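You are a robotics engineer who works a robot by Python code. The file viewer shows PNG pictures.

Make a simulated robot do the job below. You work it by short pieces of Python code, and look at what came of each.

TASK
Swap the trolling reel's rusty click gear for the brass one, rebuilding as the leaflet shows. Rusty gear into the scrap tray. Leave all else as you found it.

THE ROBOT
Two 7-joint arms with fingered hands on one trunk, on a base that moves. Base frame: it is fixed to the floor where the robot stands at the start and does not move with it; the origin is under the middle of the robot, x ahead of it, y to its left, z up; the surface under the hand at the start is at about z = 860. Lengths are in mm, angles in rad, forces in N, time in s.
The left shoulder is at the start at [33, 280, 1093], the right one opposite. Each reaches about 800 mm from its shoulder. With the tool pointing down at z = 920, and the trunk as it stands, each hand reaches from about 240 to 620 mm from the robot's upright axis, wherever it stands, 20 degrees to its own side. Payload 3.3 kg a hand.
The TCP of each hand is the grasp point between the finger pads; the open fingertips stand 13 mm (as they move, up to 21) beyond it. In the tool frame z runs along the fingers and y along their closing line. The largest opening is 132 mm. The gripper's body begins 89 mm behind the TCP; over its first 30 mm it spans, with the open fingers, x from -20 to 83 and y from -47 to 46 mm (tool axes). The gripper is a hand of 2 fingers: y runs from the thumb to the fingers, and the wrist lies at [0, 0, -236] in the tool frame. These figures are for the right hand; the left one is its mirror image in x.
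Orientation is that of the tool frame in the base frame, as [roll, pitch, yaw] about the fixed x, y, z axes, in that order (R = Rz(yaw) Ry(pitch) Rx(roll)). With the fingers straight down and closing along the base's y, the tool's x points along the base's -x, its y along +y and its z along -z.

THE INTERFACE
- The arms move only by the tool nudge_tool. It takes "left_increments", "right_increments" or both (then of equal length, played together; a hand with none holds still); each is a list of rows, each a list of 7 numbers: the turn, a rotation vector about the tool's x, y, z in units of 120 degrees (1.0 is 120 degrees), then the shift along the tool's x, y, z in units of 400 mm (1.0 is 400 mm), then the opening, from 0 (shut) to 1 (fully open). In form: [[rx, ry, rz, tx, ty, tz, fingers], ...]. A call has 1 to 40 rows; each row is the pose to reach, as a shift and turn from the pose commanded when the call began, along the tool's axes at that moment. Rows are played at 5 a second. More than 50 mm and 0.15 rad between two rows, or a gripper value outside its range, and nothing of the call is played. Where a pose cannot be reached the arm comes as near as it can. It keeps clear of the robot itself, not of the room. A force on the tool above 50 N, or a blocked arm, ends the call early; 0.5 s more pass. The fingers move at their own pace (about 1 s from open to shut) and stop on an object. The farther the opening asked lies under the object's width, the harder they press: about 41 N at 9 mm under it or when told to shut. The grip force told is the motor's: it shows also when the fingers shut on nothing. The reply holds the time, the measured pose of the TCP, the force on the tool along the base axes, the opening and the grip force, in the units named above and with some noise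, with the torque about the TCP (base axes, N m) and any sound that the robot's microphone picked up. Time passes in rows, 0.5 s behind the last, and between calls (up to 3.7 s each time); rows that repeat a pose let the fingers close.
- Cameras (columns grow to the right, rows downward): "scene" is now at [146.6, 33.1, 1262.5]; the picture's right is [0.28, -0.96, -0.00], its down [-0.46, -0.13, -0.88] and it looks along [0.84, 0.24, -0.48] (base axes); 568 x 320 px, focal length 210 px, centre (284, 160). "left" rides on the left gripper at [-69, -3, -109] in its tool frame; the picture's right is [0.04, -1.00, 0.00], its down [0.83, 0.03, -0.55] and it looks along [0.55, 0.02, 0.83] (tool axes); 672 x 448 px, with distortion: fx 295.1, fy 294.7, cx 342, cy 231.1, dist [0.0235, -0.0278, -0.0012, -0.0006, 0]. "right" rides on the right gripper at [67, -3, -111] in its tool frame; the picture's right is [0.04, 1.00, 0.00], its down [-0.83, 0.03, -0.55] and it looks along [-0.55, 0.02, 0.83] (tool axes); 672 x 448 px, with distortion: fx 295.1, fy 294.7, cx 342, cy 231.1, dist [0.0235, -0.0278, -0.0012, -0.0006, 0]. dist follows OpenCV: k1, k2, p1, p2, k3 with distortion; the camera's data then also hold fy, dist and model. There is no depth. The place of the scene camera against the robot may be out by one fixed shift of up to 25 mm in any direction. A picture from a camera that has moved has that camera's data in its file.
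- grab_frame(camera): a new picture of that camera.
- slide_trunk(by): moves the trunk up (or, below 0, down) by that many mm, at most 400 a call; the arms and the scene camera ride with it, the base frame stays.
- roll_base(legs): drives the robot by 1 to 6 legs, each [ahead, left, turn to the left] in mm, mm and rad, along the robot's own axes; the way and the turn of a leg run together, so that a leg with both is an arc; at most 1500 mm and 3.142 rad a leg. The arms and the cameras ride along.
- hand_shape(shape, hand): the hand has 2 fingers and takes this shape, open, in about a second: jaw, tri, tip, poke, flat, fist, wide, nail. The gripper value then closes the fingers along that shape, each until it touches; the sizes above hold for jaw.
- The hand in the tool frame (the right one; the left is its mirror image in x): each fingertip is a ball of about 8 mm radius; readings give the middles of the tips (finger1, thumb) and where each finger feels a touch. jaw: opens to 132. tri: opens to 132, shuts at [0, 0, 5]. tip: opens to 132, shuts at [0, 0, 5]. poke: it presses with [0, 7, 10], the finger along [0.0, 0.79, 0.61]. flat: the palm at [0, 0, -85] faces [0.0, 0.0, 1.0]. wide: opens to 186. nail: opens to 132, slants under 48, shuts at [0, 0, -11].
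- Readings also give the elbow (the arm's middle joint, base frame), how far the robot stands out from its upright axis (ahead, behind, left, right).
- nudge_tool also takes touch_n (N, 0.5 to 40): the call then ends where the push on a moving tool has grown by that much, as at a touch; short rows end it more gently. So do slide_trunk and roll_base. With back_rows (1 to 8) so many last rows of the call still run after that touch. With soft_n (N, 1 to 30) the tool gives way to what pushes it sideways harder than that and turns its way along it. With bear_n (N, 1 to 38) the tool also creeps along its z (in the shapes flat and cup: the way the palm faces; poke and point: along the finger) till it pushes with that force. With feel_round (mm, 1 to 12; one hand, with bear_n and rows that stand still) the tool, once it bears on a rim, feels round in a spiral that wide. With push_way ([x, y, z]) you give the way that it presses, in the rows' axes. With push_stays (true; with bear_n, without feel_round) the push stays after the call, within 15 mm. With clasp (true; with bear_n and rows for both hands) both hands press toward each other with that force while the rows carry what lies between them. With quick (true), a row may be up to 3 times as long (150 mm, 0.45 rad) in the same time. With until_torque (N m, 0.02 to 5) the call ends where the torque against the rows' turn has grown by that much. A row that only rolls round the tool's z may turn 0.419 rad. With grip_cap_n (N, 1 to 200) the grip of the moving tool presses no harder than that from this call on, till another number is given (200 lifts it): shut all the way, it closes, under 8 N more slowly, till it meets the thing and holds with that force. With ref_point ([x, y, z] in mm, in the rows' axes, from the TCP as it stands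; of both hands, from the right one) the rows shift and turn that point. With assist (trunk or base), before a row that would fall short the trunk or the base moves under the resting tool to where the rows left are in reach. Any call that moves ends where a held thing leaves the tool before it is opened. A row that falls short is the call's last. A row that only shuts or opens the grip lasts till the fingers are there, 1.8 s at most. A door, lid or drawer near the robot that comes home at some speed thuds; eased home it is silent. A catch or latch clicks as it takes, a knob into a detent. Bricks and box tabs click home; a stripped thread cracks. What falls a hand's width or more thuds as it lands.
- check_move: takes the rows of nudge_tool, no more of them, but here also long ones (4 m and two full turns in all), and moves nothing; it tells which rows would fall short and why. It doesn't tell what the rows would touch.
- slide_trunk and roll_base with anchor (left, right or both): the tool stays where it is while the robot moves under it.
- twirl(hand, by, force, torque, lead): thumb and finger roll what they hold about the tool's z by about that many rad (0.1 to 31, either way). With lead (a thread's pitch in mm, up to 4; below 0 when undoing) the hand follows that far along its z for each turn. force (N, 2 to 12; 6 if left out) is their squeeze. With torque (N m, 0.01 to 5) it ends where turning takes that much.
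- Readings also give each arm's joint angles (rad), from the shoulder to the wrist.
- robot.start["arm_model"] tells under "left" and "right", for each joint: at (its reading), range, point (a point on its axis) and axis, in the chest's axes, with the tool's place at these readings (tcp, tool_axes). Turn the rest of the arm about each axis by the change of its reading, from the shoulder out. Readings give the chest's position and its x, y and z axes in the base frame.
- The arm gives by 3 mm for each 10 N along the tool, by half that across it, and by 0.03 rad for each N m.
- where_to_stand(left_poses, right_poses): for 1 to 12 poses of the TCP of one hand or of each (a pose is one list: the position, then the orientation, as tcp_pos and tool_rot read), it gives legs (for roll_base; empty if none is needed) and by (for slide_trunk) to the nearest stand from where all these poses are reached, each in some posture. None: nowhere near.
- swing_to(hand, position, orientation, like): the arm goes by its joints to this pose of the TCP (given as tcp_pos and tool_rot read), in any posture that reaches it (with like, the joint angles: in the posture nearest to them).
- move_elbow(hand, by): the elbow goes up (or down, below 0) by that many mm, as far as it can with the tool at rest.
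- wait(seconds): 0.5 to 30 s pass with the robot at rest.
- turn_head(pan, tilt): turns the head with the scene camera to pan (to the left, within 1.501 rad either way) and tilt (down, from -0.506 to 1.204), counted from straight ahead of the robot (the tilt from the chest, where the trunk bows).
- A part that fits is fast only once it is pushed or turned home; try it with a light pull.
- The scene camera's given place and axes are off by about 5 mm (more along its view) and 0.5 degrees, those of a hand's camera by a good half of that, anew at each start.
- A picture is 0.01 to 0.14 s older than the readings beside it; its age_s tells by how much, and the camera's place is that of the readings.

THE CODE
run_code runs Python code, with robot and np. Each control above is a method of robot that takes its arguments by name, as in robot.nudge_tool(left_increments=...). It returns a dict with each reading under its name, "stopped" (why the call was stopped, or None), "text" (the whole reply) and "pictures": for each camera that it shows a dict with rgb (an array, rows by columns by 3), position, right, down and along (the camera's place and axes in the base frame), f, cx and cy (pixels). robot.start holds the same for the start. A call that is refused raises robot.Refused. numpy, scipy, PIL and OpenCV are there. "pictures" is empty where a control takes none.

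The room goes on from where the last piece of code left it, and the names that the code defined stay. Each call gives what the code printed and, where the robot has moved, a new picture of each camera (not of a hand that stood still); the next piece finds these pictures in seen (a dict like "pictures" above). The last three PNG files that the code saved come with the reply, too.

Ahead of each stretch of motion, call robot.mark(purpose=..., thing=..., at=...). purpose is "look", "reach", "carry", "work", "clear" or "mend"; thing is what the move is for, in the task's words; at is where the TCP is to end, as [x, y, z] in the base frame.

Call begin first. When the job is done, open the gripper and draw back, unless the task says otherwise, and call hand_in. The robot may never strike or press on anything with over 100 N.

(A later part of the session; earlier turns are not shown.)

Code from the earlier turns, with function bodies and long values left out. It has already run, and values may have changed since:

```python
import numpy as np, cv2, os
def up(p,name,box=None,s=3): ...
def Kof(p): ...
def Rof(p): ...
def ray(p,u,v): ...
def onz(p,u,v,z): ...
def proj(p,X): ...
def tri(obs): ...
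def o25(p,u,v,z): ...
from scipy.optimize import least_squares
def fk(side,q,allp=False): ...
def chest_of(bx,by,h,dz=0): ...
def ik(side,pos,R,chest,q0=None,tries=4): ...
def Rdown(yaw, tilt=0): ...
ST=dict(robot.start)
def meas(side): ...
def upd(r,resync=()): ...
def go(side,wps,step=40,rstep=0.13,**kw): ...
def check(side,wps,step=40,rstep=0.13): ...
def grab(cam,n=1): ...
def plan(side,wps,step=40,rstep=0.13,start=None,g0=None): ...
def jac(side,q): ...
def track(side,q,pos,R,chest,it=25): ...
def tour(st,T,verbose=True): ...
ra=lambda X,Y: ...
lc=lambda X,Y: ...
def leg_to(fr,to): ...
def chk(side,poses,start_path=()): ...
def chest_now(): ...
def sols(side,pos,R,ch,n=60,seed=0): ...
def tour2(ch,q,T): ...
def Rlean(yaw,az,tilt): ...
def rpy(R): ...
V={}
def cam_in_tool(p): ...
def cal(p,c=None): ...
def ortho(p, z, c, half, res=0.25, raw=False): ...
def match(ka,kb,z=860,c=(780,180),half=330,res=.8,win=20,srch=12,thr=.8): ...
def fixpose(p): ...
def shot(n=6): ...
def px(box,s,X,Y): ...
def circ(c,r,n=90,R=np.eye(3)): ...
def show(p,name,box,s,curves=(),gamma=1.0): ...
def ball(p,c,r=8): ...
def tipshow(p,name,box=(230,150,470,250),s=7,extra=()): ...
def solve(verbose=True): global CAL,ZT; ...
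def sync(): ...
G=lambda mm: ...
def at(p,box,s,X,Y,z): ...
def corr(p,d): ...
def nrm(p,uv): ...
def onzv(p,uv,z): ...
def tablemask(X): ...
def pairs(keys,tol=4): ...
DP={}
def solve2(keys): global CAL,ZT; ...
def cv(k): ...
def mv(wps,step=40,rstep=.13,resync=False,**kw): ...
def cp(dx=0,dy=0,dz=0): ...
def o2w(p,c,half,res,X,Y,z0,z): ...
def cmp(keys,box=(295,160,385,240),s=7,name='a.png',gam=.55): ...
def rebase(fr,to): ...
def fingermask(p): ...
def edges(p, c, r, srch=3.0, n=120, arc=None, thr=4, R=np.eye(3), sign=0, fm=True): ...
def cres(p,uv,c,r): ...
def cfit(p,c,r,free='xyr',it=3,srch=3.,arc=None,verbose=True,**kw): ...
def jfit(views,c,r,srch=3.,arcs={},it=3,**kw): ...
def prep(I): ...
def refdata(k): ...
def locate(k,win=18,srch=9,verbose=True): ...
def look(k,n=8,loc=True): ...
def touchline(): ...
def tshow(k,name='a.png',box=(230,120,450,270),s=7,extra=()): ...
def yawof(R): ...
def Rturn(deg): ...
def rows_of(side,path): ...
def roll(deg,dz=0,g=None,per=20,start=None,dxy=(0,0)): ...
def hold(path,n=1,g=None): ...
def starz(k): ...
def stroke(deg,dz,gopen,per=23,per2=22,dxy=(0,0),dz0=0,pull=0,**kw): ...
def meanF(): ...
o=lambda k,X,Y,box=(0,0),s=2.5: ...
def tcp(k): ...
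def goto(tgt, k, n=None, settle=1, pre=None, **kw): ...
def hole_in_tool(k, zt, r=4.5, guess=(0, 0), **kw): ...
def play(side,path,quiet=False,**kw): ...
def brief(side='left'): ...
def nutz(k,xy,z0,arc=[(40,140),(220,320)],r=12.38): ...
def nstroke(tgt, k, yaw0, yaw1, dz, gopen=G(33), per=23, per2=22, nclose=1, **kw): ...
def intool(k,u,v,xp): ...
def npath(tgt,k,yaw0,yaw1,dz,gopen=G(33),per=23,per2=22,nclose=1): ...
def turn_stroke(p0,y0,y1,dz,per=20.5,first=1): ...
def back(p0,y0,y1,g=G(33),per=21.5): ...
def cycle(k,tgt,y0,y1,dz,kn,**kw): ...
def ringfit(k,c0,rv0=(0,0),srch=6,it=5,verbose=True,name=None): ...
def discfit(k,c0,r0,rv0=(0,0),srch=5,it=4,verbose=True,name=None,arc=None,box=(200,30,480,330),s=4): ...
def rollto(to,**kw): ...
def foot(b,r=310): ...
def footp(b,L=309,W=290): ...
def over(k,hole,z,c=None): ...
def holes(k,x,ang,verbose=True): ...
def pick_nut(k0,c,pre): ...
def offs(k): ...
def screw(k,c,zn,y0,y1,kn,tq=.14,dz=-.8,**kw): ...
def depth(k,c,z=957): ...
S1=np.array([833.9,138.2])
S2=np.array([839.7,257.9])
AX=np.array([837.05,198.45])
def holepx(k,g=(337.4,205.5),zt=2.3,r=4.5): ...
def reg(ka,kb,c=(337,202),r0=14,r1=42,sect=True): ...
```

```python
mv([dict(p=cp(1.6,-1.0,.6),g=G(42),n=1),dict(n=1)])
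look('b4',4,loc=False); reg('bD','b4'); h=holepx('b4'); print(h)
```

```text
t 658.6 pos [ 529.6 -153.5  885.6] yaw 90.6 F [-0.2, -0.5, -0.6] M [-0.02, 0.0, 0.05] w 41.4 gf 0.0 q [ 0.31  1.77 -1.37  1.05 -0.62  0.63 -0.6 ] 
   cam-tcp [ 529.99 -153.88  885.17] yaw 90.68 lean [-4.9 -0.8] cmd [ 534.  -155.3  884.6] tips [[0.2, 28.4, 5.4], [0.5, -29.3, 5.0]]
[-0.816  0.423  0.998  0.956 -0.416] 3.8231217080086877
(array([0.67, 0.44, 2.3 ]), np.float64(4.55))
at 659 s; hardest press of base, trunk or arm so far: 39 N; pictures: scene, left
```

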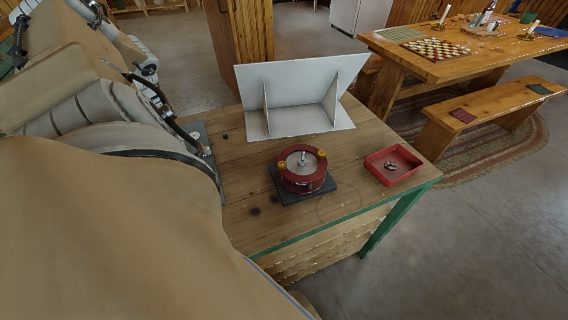

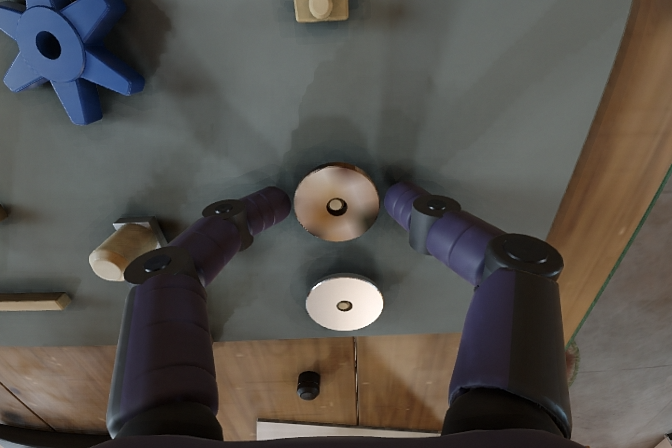

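```python
mv([dict(p=cp(.1,.3,0),g=0,n=1),dict(n=2)],grip_cap_n=5); touchline(); look('b5',4,loc=False); reg('bD','b5')
if 27<ST['left_gripper_width']<35:
    wps=[dict(p=cp(0,0,12),n=3),dict(p=[580,-125,940]),dict(p=[690,-50,965]),dict(p=[800,80,1005]),dict(p=[833,180,1006]),dict(p=[AX[0],AX[1],1001],n=2)]
    t=check('left',wps)
    if 'every row is in reach' in t:
        robot.mark(purpose='carry',thing='bronze washer',at=[*AX,956.8])
        mv(wps+[dict(n=1)]); touchline(); look('b6'); print(holepx('b6')); tshow('b6')
```

```text
t 659.7 pos [ 529.5 -153.4  885.7] yaw 90.6 F [0.3, -0.4, -1.1] M [0.01, 0.02, 0.02] w 31.4 gf 5.1 q [ 0.3   1.77 -1.37  1.05 -0.62  0.63 -0.6 ] 
   | left_mean force: [0.0, -0.05, 0.35]
   cam-tcp [ 529.9  -153.77  885.27] yaw 90.67 lean [-4.8 -0.7] cmd [ 534.1 -155.   884.6] tips [[-0.6, 24.2, 5.6], [-0.4, -23.7, 5.3]]
['left_touch: [[-0.7, 17.8, 5.1], [-0.1, -17.9, 5.4]]']
[-0.762  0.417  0.999  1.012 -0.33 ] 4.753040450058678
every row is in reach
left fingertips at the last pose, as now bent (base frame): [[860.0, 198.0, 996.0], [812.0, 198.0, 996.0]]
t 663.9 pos [ 837.9  197.8 1000.9] yaw 90.8 F [0.3, -0.2, -0.6] M [0.0, -0.01, 0.03] w 31.1 gf 5.3 q [-0.7   2.36  0.46  2.07 -0.94  0.31  0.82] 
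   cam-tcp [ 838.61  196.88 1001.95] yaw 90.80 lean [-0.6 -1.2] cmd [ 837.05  198.45 1001.  ] tips [[-0.6, 24.2, 5.6], [0.1, -22.8, 4.8]]
['left_touch: [[0.5, 18.2, 4.5], [0.0, -17.4, 5.0]]']
loc b6 n 63 tcp [ 837.69  197.69 1001.9 ] yaw 90.79 lean [-0.5 -0.4] d [-0.9  0.8 -0.   0.8 -0.  -0. ] sd [0.33 0.28 0.28] res 0.13
(array([0.93, 0.32, 2.3 ]), np.float64(4.55))
at 664 s; hardest press of base, trunk or arm so far: 39 N; pictures: scene, left, a.png
```

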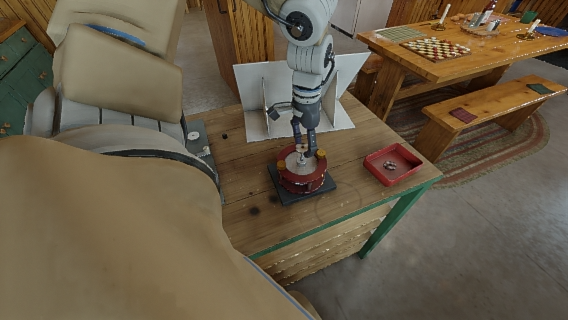

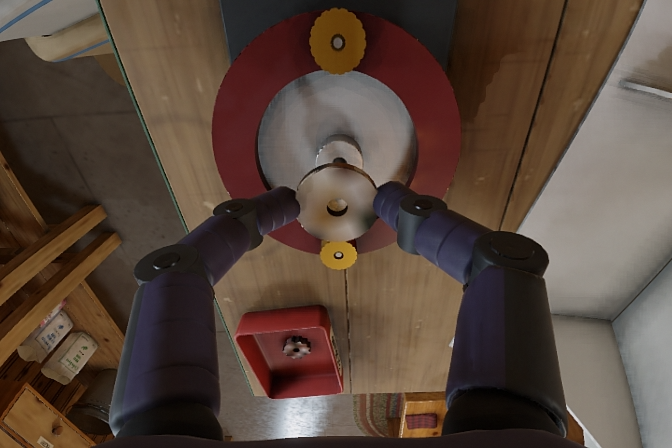

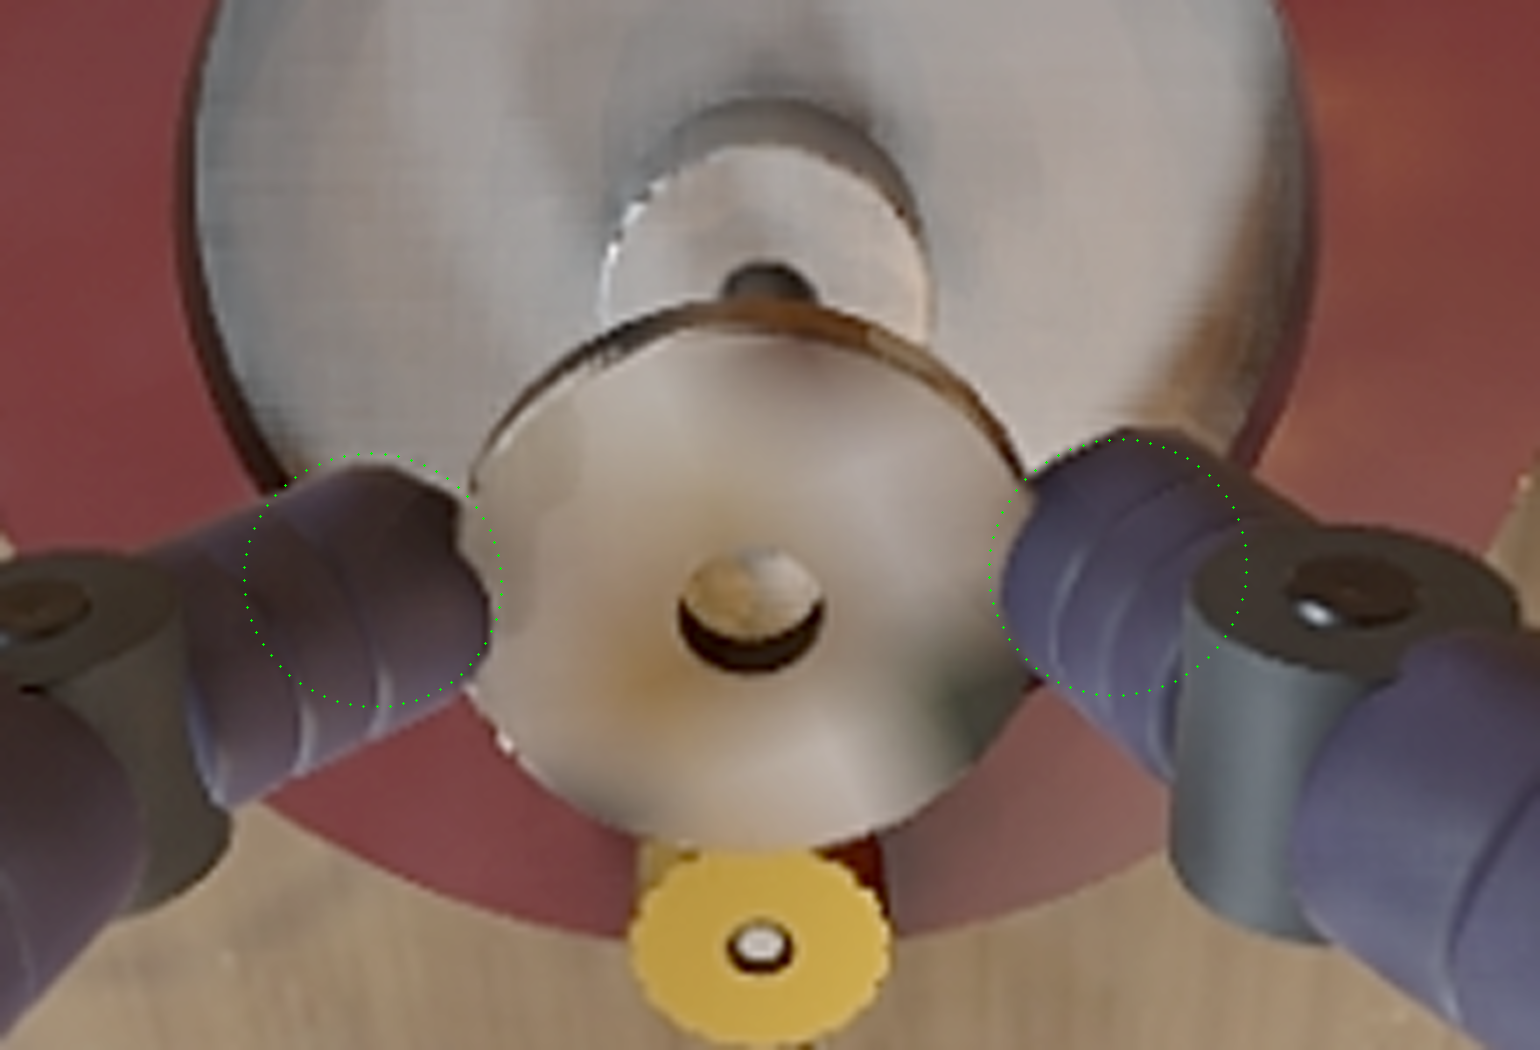

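```python
def axle(k,verbose=True):
    p=cv(k); a,_,_=cfit(p,[*S1,956.9],12.38,'xy',verbose=False); b,_,_=cfit(p,[*S2,956.9],12.38,'xy',verbose=False)
    ro,_,_=cfit(p,[*AX,943.7],71.95,'xy',verbose=False); ri,_,_=cfit(p,[*AX,943.7],48.05,'xy',verbose=False)
    m=(a+b)[:2]/2
    if verbose: print('nuts',a[:2].round(2),b[:2].round(2),'mid',m.round(2),'ring',ro[:2].round(2),ri[:2].round(2),'line %.1f'%np.degrees(np.arctan2(*(b-a)[1::-1])))
    return m
S2=np.array([840,258.4]); m=axle('b6'); H=holepx('b6')[0]
goto(over('b6',H,993,m),'b6'); look('b7'); m=axle('b7'); print(over('b7',H,993,m)-tcp('b7'))
show(cv('b7'),'a.png',(300,170,380,240),14,[(circ([*m,985.62],2.98,30),(0,255,0))],gamma=.7)
```

```text
nuts [835.91 139.31] [839.84 259.47] mid [837.88 199.39] ring [838.76 198.53] [838.74 198.62] line 88.1
t 664.6 pos [837.5 197.7 993.2] yaw 90.7 F [0.6, -0.8, 0.9] M [0.0, 0.01, -0.01] w 31.1 gf 5.0 q [-0.72  2.36  0.46  2.07 -0.92  0.28  0.82] 
   cam-tcp [838.26 198.89 994.04] yaw 90.79 lean [-1.2  4.4] cmd [836.93 199.21 992.1 ] tips [[-0.6, 24.2, 5.6], [0.1, -22.8, 4.8]]
loc b7 n 64 tcp [837.29 197.83 992.91] yaw 90.80 lean [-1.4  3.6] d [-1.  -1.1 -1.1 -0.8  0.2  0.2] sd [0.31 0.28 0.29] res 0.11
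nuts [836.27 139.02] [840.19 259.11] mid [838.23 199.06] ring [838.97 198.28] [839.14 198.36] line 88.1
[0.634 0.291 0.087]
at 665 s; hardest press of base, trunk or arm so far: 39 N; pictures: scene, left, a.png
```

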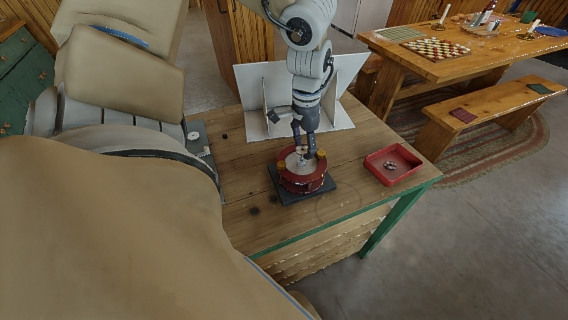

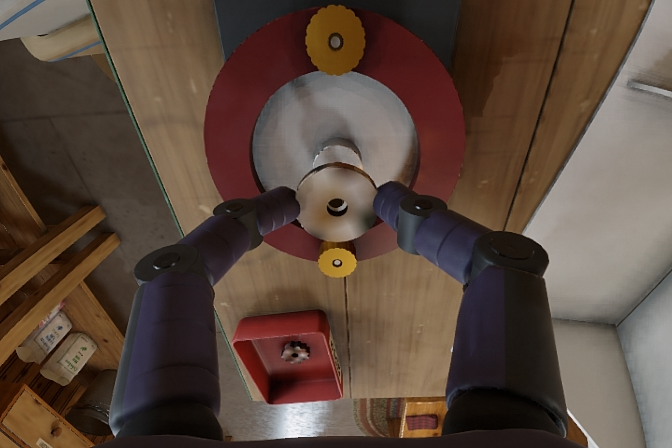

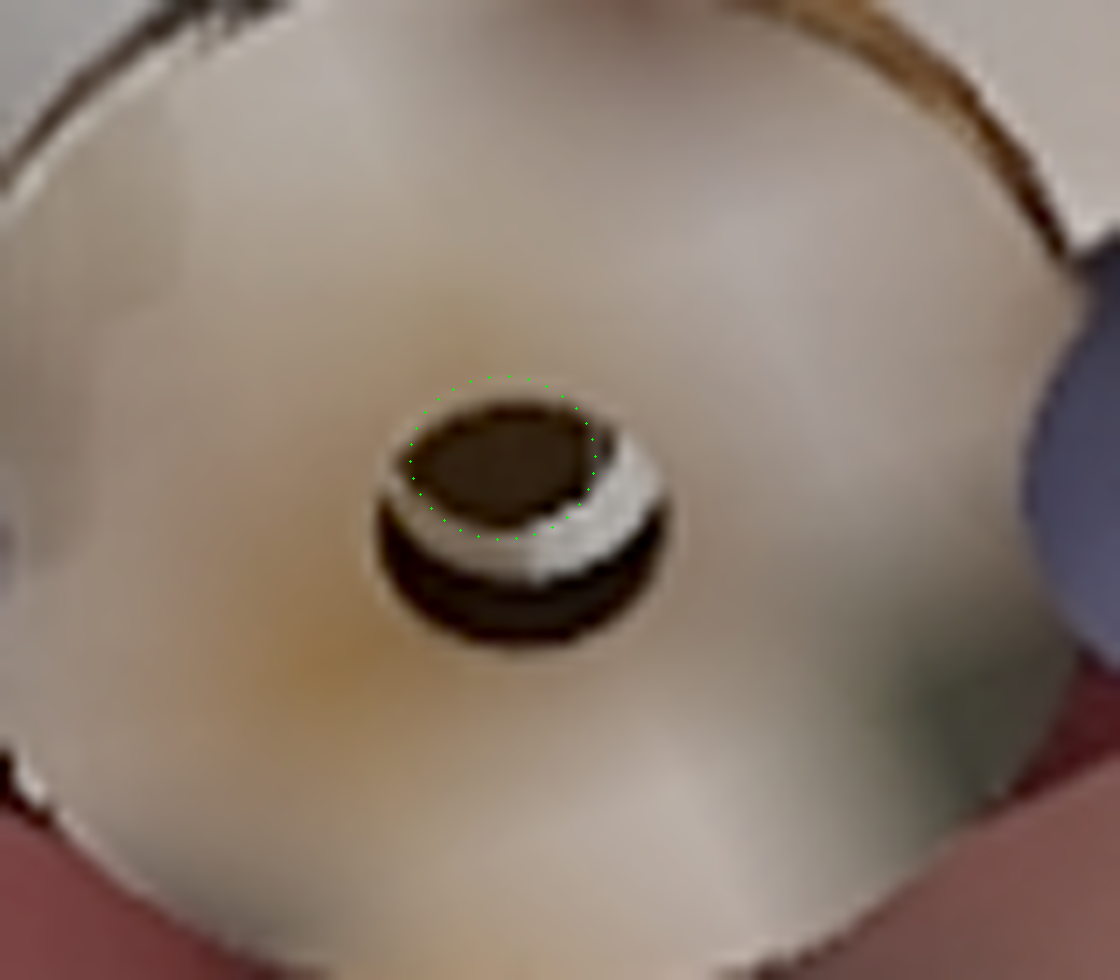

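```python
AX=m.copy(); S1=np.array([836.1,139.1]); S2=np.array([840.1,259.2])
d=over('b7',H,957.0,m)-tcp('b7')
mv([dict(p=cp(.6,.15,-.5),n=1),dict(p=cp(.6,.15,-9),step=2.2),dict(p=cp(.6,.15,d[2]+3),step=5),dict(p=cp(.6,.15,d[2]),n=2),dict(n=1)],touch_n=3); touchline()
look('b8'); axle('b8'); print(offs('b8')); reg('b7','b8'); cmp(['bG','b8'],box=(260,130,420,290),s=5)
```

```text
t 667.4 pos [837.  199.7 955.6] yaw 90.7 F [2.2, -1.0, 1.3] M [-0.01, -0.03, 0.02] w 30.7 gf 4.7 q [-0.84  2.37  0.45  2.04 -0.85  0.2   0.81] 
   cam-tcp [837.51 200.36 955.05] yaw 90.76 lean [-0.1  3.2] cmd [837.53 199.36 956.19] tips [[-0.6, 24.2, 5.6], [-0.3, -21.8, 4.4]]
['left_touch: [[0.3, 17.6, 5.5], [-0.3, -17.7, 4.8]]']
loc b8 n 71 tcp [836.09 199.49 956.03] yaw 90.71 lean [0.2 1. ] d [-1.4 -0.9  1.  -2.2 -0.3 -0.9] sd [0.26 0.21 0.24] res 0.20
nuts [835.7 139.6] [839.67 259.83] mid [837.68 199.71] ring [838.56 198.8 ] [838.6  199.01] line 88.1
[-0.571  0.581]
[-1.982 -0.34   1.049  0.781 33.342] 28.995461307175226
at 667 s; hardest press of base, trunk or arm so far: 39 N; pictures: scene, left, a.png
```

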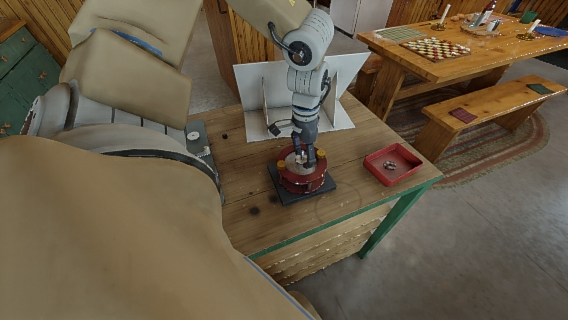

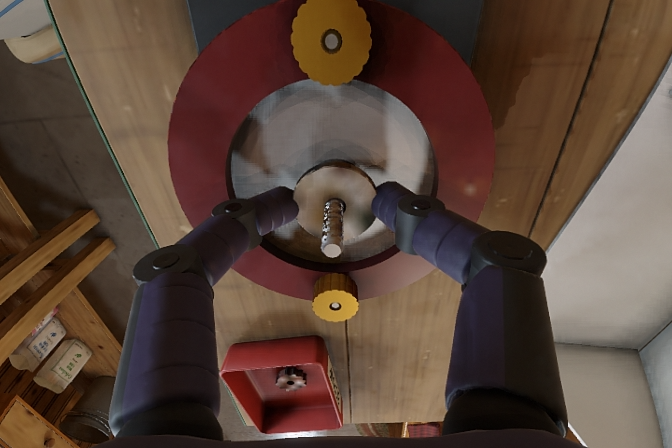

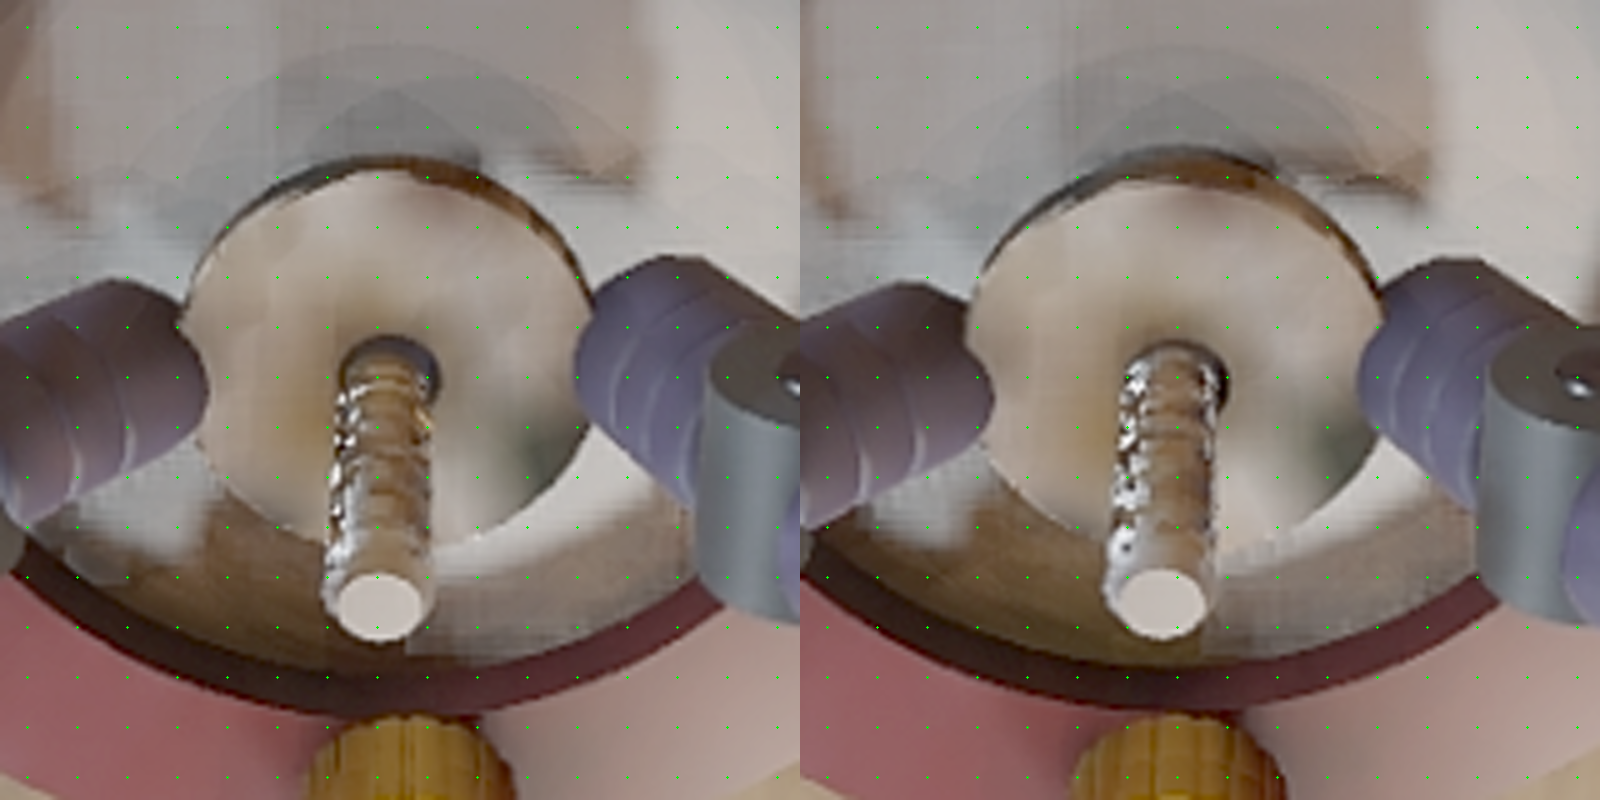

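```python
robot.mark(purpose='clear',thing='bronze washer',at=[837,199,1006])
mv([dict(g=G(46),n=1),dict(p=cp(.6,0,10),n=1),dict(n=1)])
look('b9'); axle('b9'); c,_,_=cfit(cv('b9'),[*AX,954.6],18.5,'xyz'); cmp(['b1','b9'],box=(260,120,420,280),s=5); print(tcp('b1'))
```

```text
t 669.1 pos [837.  199.2 966.2] yaw 90.8 F [-0.5, 0.5, -0.8] M [-0.02, -0.04, 0.01] w 46.6 gf 0.0 q [-0.81  2.37  0.45  2.05 -0.87  0.22  0.82] 
   cam-tcp [837.69 200.9  967.08] yaw 90.76 lean [-0.3  3.6] cmd [838.13 199.36 966.19] tips [[-0.3, 31.9, 4.7], [0.2, -30.9, 5.1]]
loc b9 n 66 tcp [836.57 199.16 966.14] yaw 90.75 lean [0.1 2.1] d [-1.1 -1.7 -0.9 -1.5 -0.4 -0.2] sd [0.28 0.22 0.24] res 0.15
nuts [835.7  139.49] [839.7  259.74] mid [837.7  199.62] ring [838.57 198.71] [838.61 198.9 ] line 88.1
fit {'x': 837.12, 'y': 198.41, 'z': 954.86, 'r': 18.5} n 113 mad 0.15
[844.975 191.864 966.533]
at 669 s; hardest press of base, trunk or arm so far: 39 N; pictures: scene, left, a.png
```

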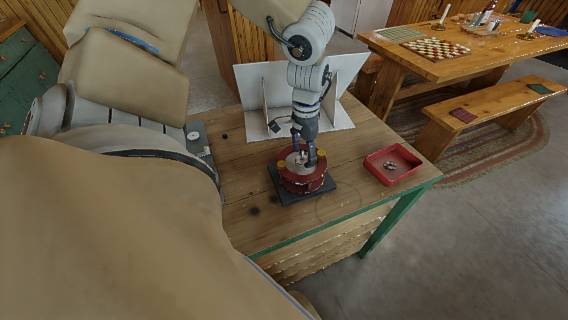

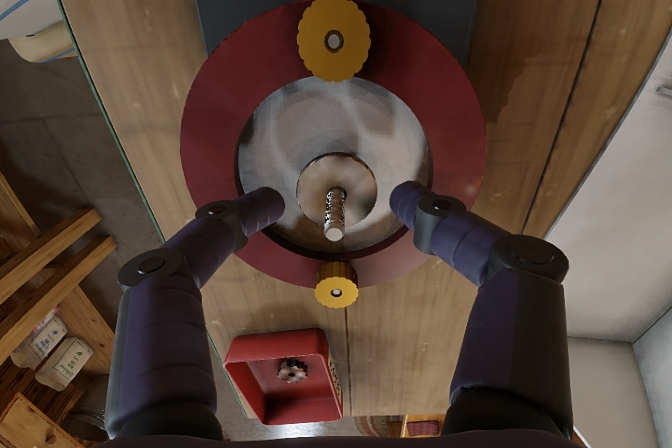

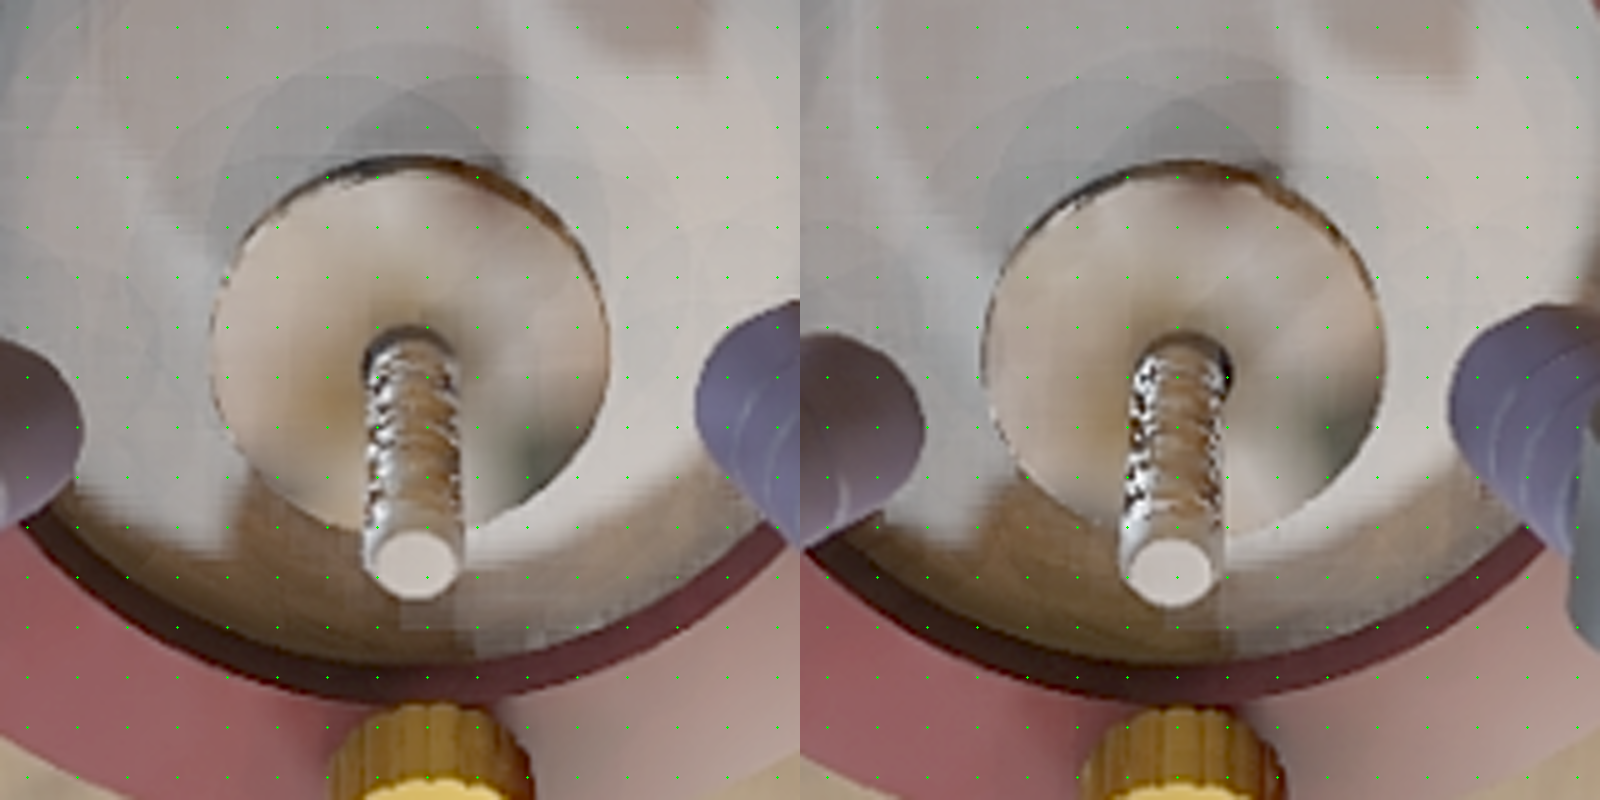

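```python
AX=np.array([837.7,199.6]); S1=np.array([835.7,139.5]); S2=np.array([839.7,259.75])
wps=[dict(p=cp(0,0,38),n=1),dict(p=[828,170,1010],g=G(48)),dict(p=[795,80,1003],g=G(52)),dict(p=[690,-45,958]),dict(p=[560,-85,925]),dict(p=[532,-90.5,900],step=20)]
t=check('left',wps)
if 'every row is in reach' in t:
    robot.mark(purpose='reach',thing='steel washer',at=[528.5,-89.7,883.6])
    mv(wps+[dict(n=1)])
    p=look('e0',8,loc=False); c,_,_=cfit(p,[528.7,-90.5,882],21.2,'xyz',srch=4); tshow('e0')
for k in ['wG','wL','wP','wD']:
    t=tcp(k); c_,_,_=cfit(cv(k),[t[0],t[1],t[2]-2.5],21.2,'xyz',srch=3,verbose=False); print(k,t.round(2),(t-c_).round(2),holepx(k))
```

```text
every row is in reach
left fingertips at the last pose, as now bent (base frame): [[561.0, -88.0, 895.0], [498.0, -89.0, 896.0]]
t 673.3 pos [530.1 -87.1 900.8] yaw 90.8 F [0.4, 0.2, 0.7] M [0.05, 0.0, -0.01] w 52.3 gf 0.0 q [-0.    1.73 -0.79  1.03 -0.92  0.53 -0.66] 
   cam-tcp [529.48 -85.72 900.17] yaw 90.81 lean [-0.8  0.6] cmd [532.  -90.5 900. ] tips [[0.1, 34.7, 5.5], [0.4, -34.8, 4.5]]
fit {'x': 528.39, 'y': -90.19, 'z': 884.4, 'r': 21.2} n 116 mad 0.09
wG [843.42 191.37 960.25] [0.08 0.1  1.21] (array([ 0.35, -0.61,  2.3 ]), np.float64(4.17))
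wL [ 843.8   191.45 1003.38] [-0.25  0.08  1.65] (array([0.37, 0.07, 2.3 ]), np.float64(4.46))
wP [532.16 -89.54 891.66] [-0.01  0.65  1.01] (array([0.59, 0.09, 2.3 ]), np.float64(4.42))
wD [526.26 -90.24 883.86] [-0.56  0.72 -0.26] (array([0.92, 0.61, 2.3 ]), np.float64(4.5))
at 673 s; hardest press of base, trunk or arm so far: 39 N; pictures: scene, left, a.png
```

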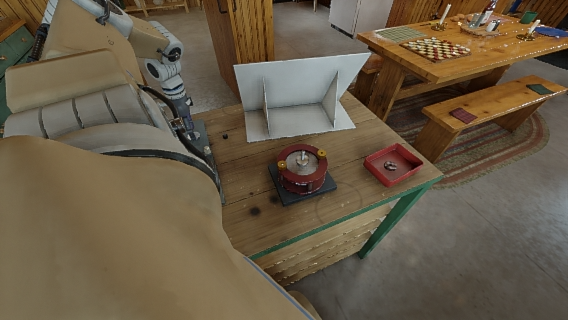

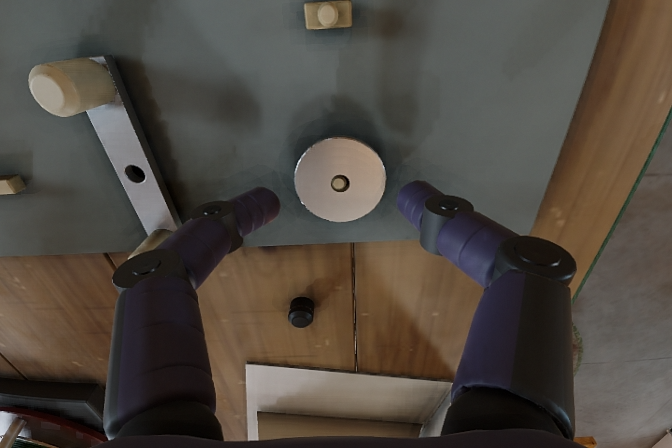

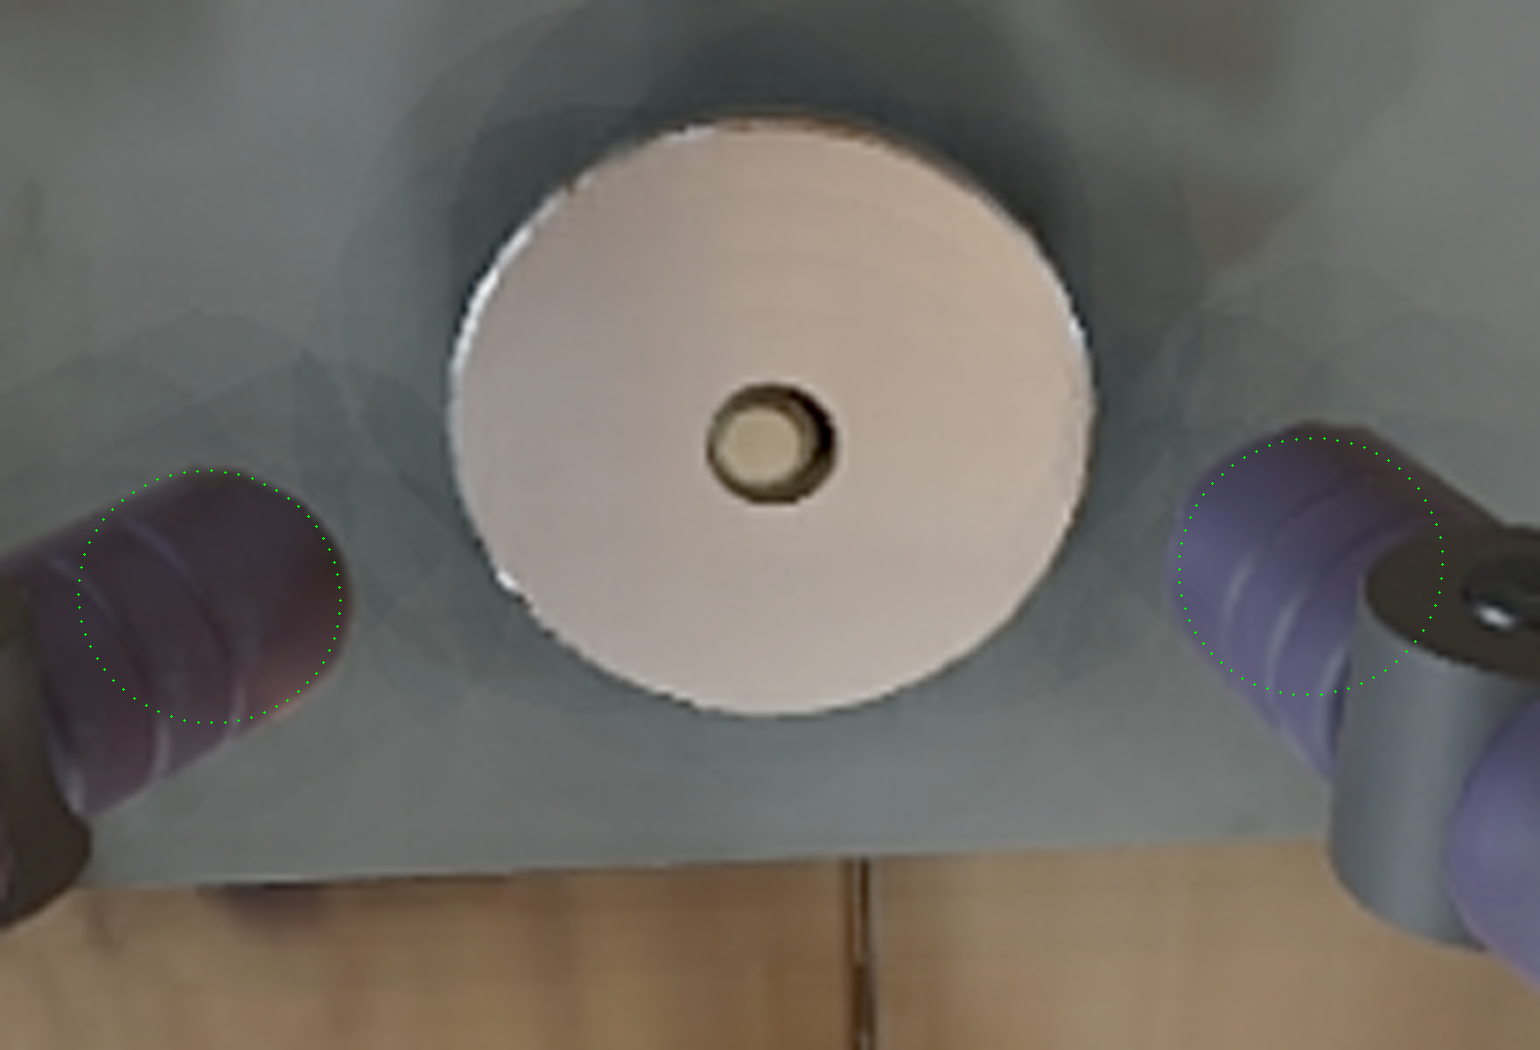

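```python
d=c+[0,.2,1.3]-tcp('e0'); print(d)
mv([dict(p=cp(d[0],d[1],d[2]+4),n=2),dict(p=cp(*d),g=G(49),n=1),dict(n=1)],touch_n=3)
p=look('e1',6,loc=False); c,_,_=cfit(p,c,21.2,'xyz'); print(c+[0,.2,1.3]-tcp('e1'),holepx('e1')); reg('wL','e1',r1=47); cmp(['wL','e1'],box=(260,140,420,260),s=5)
```

```text
[ -1.096  -4.267 -14.477]
t 674.6 pos [527.9 -91.2 886.4] yaw 90.8 F [-0.7, -0.4, 0.2] M [-0.01, -0.02, -0.03] w 47.8 gf 0.2 q [-0.05  1.69 -0.75  0.98 -0.91  0.52 -0.69] 
   cam-tcp [528.68 -91.77 888.01] yaw 90.80 lean [0.9 1.1] cmd [530.9  -94.77 885.52] tips [[-0.3, 32.0, 5.4], [-0.6, -33.4, 4.5]]
fit {'x': 529.57, 'y': -90.75, 'z': 884.95, 'r': 21.2} n 117 mad 0.11
[ 0.894  1.212 -1.766] (array([0.83, 0.8 , 2.3 ]), np.float64(4.39))
[-1.793  0.343  0.984  0.644 47.926] 16.56194429567117
at 675 s; hardest press of base, trunk or arm so far: 39 N; pictures: scene, left, a.png
```

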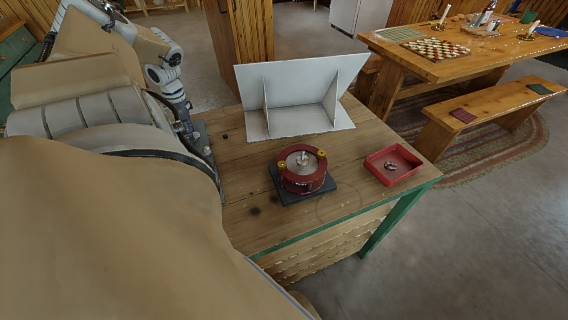

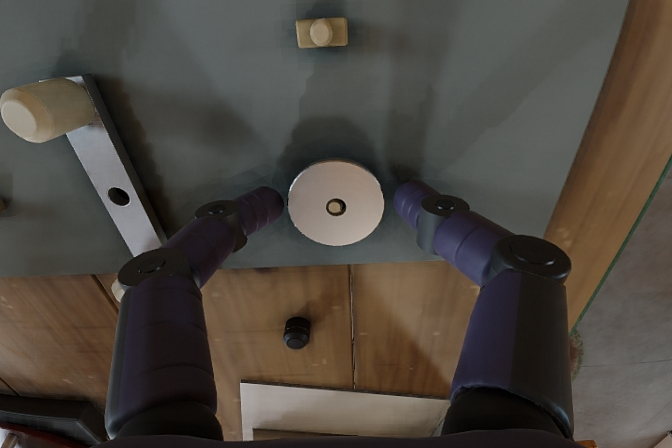

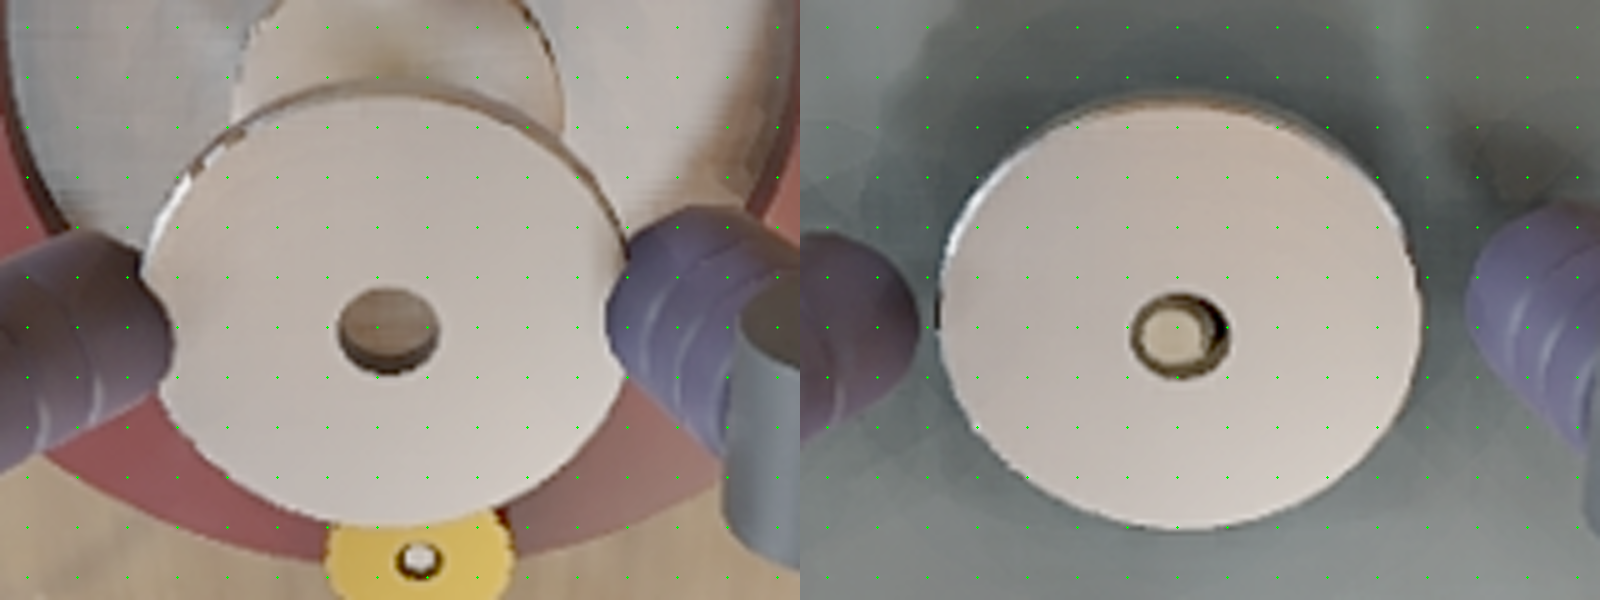

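```python
mv([dict(p=cp(.7,.9,-1.6),n=1),dict(n=1)])
p=look('e2',4,loc=False); c,_,_=cfit(p,c,21.2,'xyz'); d=c+[0,.2,1.3]-tcp('e2'); print(d)
if np.abs(d).max()<1.3:
    mv([dict(p=cp(*(d*.6)),g=0,n=1),dict(n=2)],grip_cap_n=5); touchline(); look('e3',4,loc=False); print(holepx('e3')); cmp(['wL','e3'],box=(260,140,420,260),s=5)
```

```text
t 675.2 pos [528.6 -91.5 885.6] yaw 90.8 F [0.0, 0.4, -0.3] M [-0.01, -0.01, -0.01] w 48.7 gf 0.1 q [-0.05  1.69 -0.74  0.98 -0.91  0.52 -0.69] 
   cam-tcp [528.78 -90.36 885.22] yaw 90.79 lean [-0.   1.2] cmd [531.6  -93.87 883.92] tips [[-0.3, 32.0, 5.4], [-0.6, -33.4, 4.5]]
fit {'x': 528.84, 'y': -90.4, 'z': 883.88, 'r': 21.2} n 120 mad 0.12
[ 0.065  0.152 -0.039]
t 676.6 pos [528.6 -91.5 885.5] yaw 90.8 F [0.6, -0.8, 0.2] M [0.01, 0.03, -0.02] w 37.4 gf 5.4 q [-0.05  1.69 -0.74  0.98 -0.91  0.52 -0.69] 
   | left_mean force: [-0.17, -0.18, -0.16]
   cam-tcp [528.69 -90.36 885.12] yaw 90.78 lean [-0.1  1.2] cmd [531.64 -93.78 883.9 ] tips [[0.1, 27.2, 5.1], [-0.2, -26.2, 3.6]]
['left_touch: [[1.5, 21.4, 4.9], [-1.2, -20.2, 4.9]]']
(array([0.89, 0.78, 2.3 ]), np.float64(4.42))
at 677 s; hardest press of base, trunk or arm so far: 39 N; pictures: scene, left, a.png
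```

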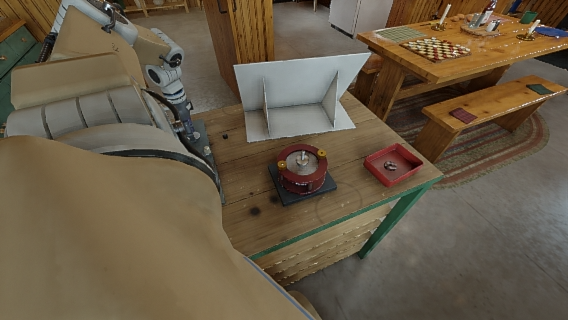

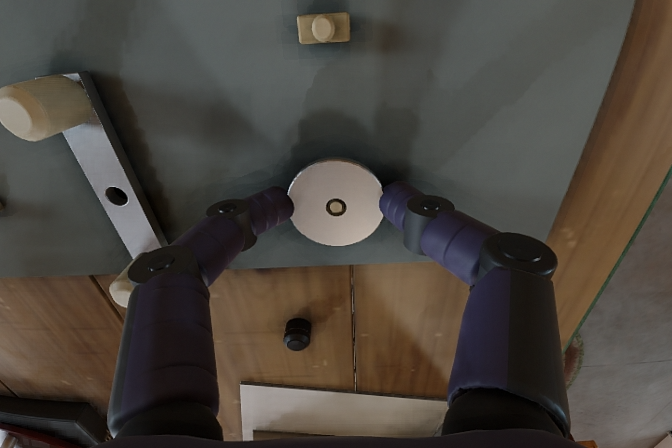

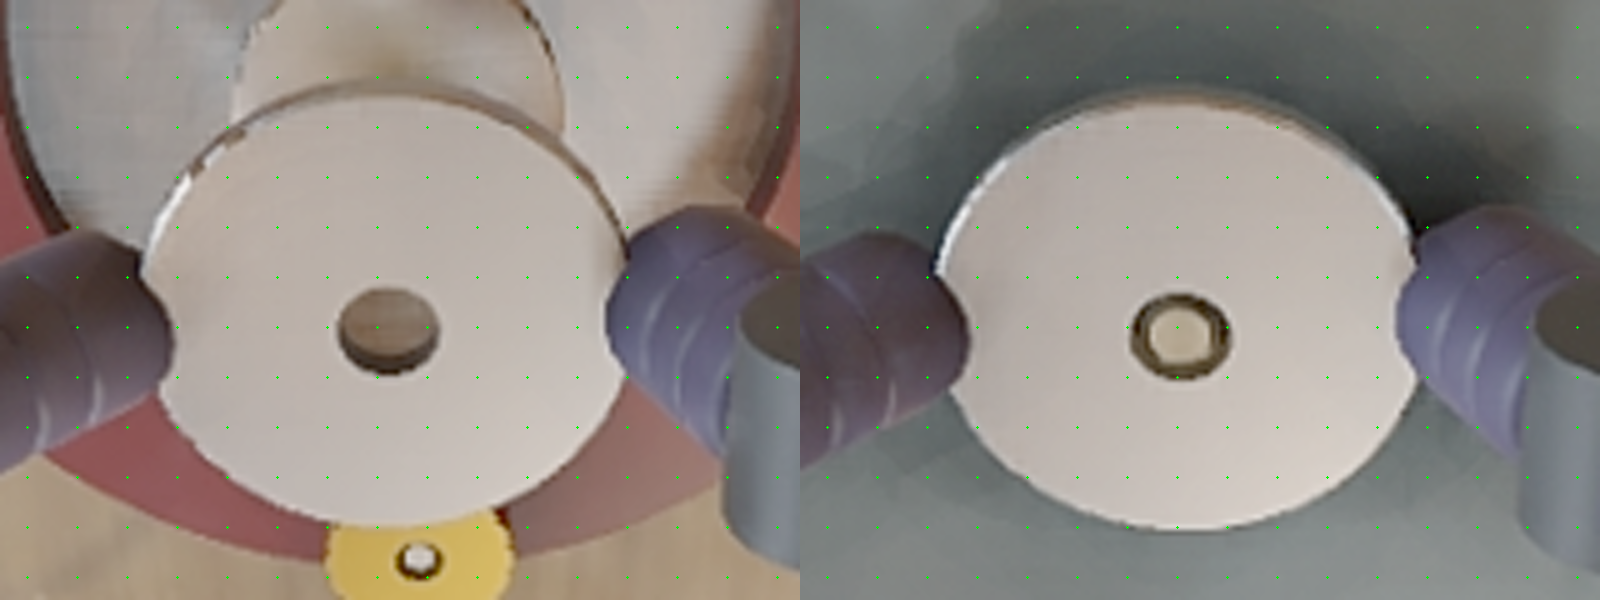

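```python
wps=[dict(p=cp(0,0,12),n=3),dict(p=[575,-82,940]),dict(p=[690,-40,967]),dict(p=[800,80,1005]),dict(p=[833,180,1006]),dict(p=[AX[0]-.2,AX[1]-.2,1001],n=1),dict(p=[AX[0]-.2,AX[1]-.2,992.7],n=2)]
t=check('left',wps)
if 'every row is in reach' in t:
    robot.mark(purpose='carry',thing='steel washer',at=[*AX,960.2])
    mv(wps+[dict(n=1)]); touchline(); look('e4'); H=holepx('e4')[0]; m=axle('e4'); print(H,over('e4',H,993,m)-tcp('e4'))
    show(cv('e4'),'a.png',(280,150,400,260),10,[(circ([*m,985.62],2.98,30),(0,255,0))],gamma=.7)
```

```text
every row is in reach
left fingertips at the last pose, as now bent (base frame): [[864.0, 200.0, 988.0], [811.0, 199.0, 989.0]]
t 681.8 pos [835.6 198.  993. ] yaw 90.8 F [0.1, 0.3, -0.9] M [0.01, 0.0, 0.01] w 37.4 gf 5.0 q [-0.73  2.36  0.46  2.06 -0.92  0.28  0.82] 
   cam-tcp [836.12 198.86 991.33] yaw 90.76 lean [-0.   1.3] cmd [837.5 199.4 992.7] tips [[0.7, 26.5, 4.9], [-0.2, -26.2, 3.6]]
['left_touch: [[0.0, 20.5, 5.0], [0.2, -20.0, 4.5]]']
loc e4 n 63 tcp [836.16 198.55 993.35] yaw 90.75 lean [-0.5  2.3] d [ 0.  -0.3  2.   0.9  0.5 -0.1] sd [0.3  0.27 0.28] res 0.12
nuts [835.9  139.39] [839.88 259.54] mid [837.89 199.47] ring [838.75 198.58] [838.73 198.68] line 88.1
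[1.19 0.32 2.3 ] [ 1.43  -0.28  -0.346]
at 682 s; hardest press of base, trunk or arm so far: 39 N; pictures: scene, left, a.png
```

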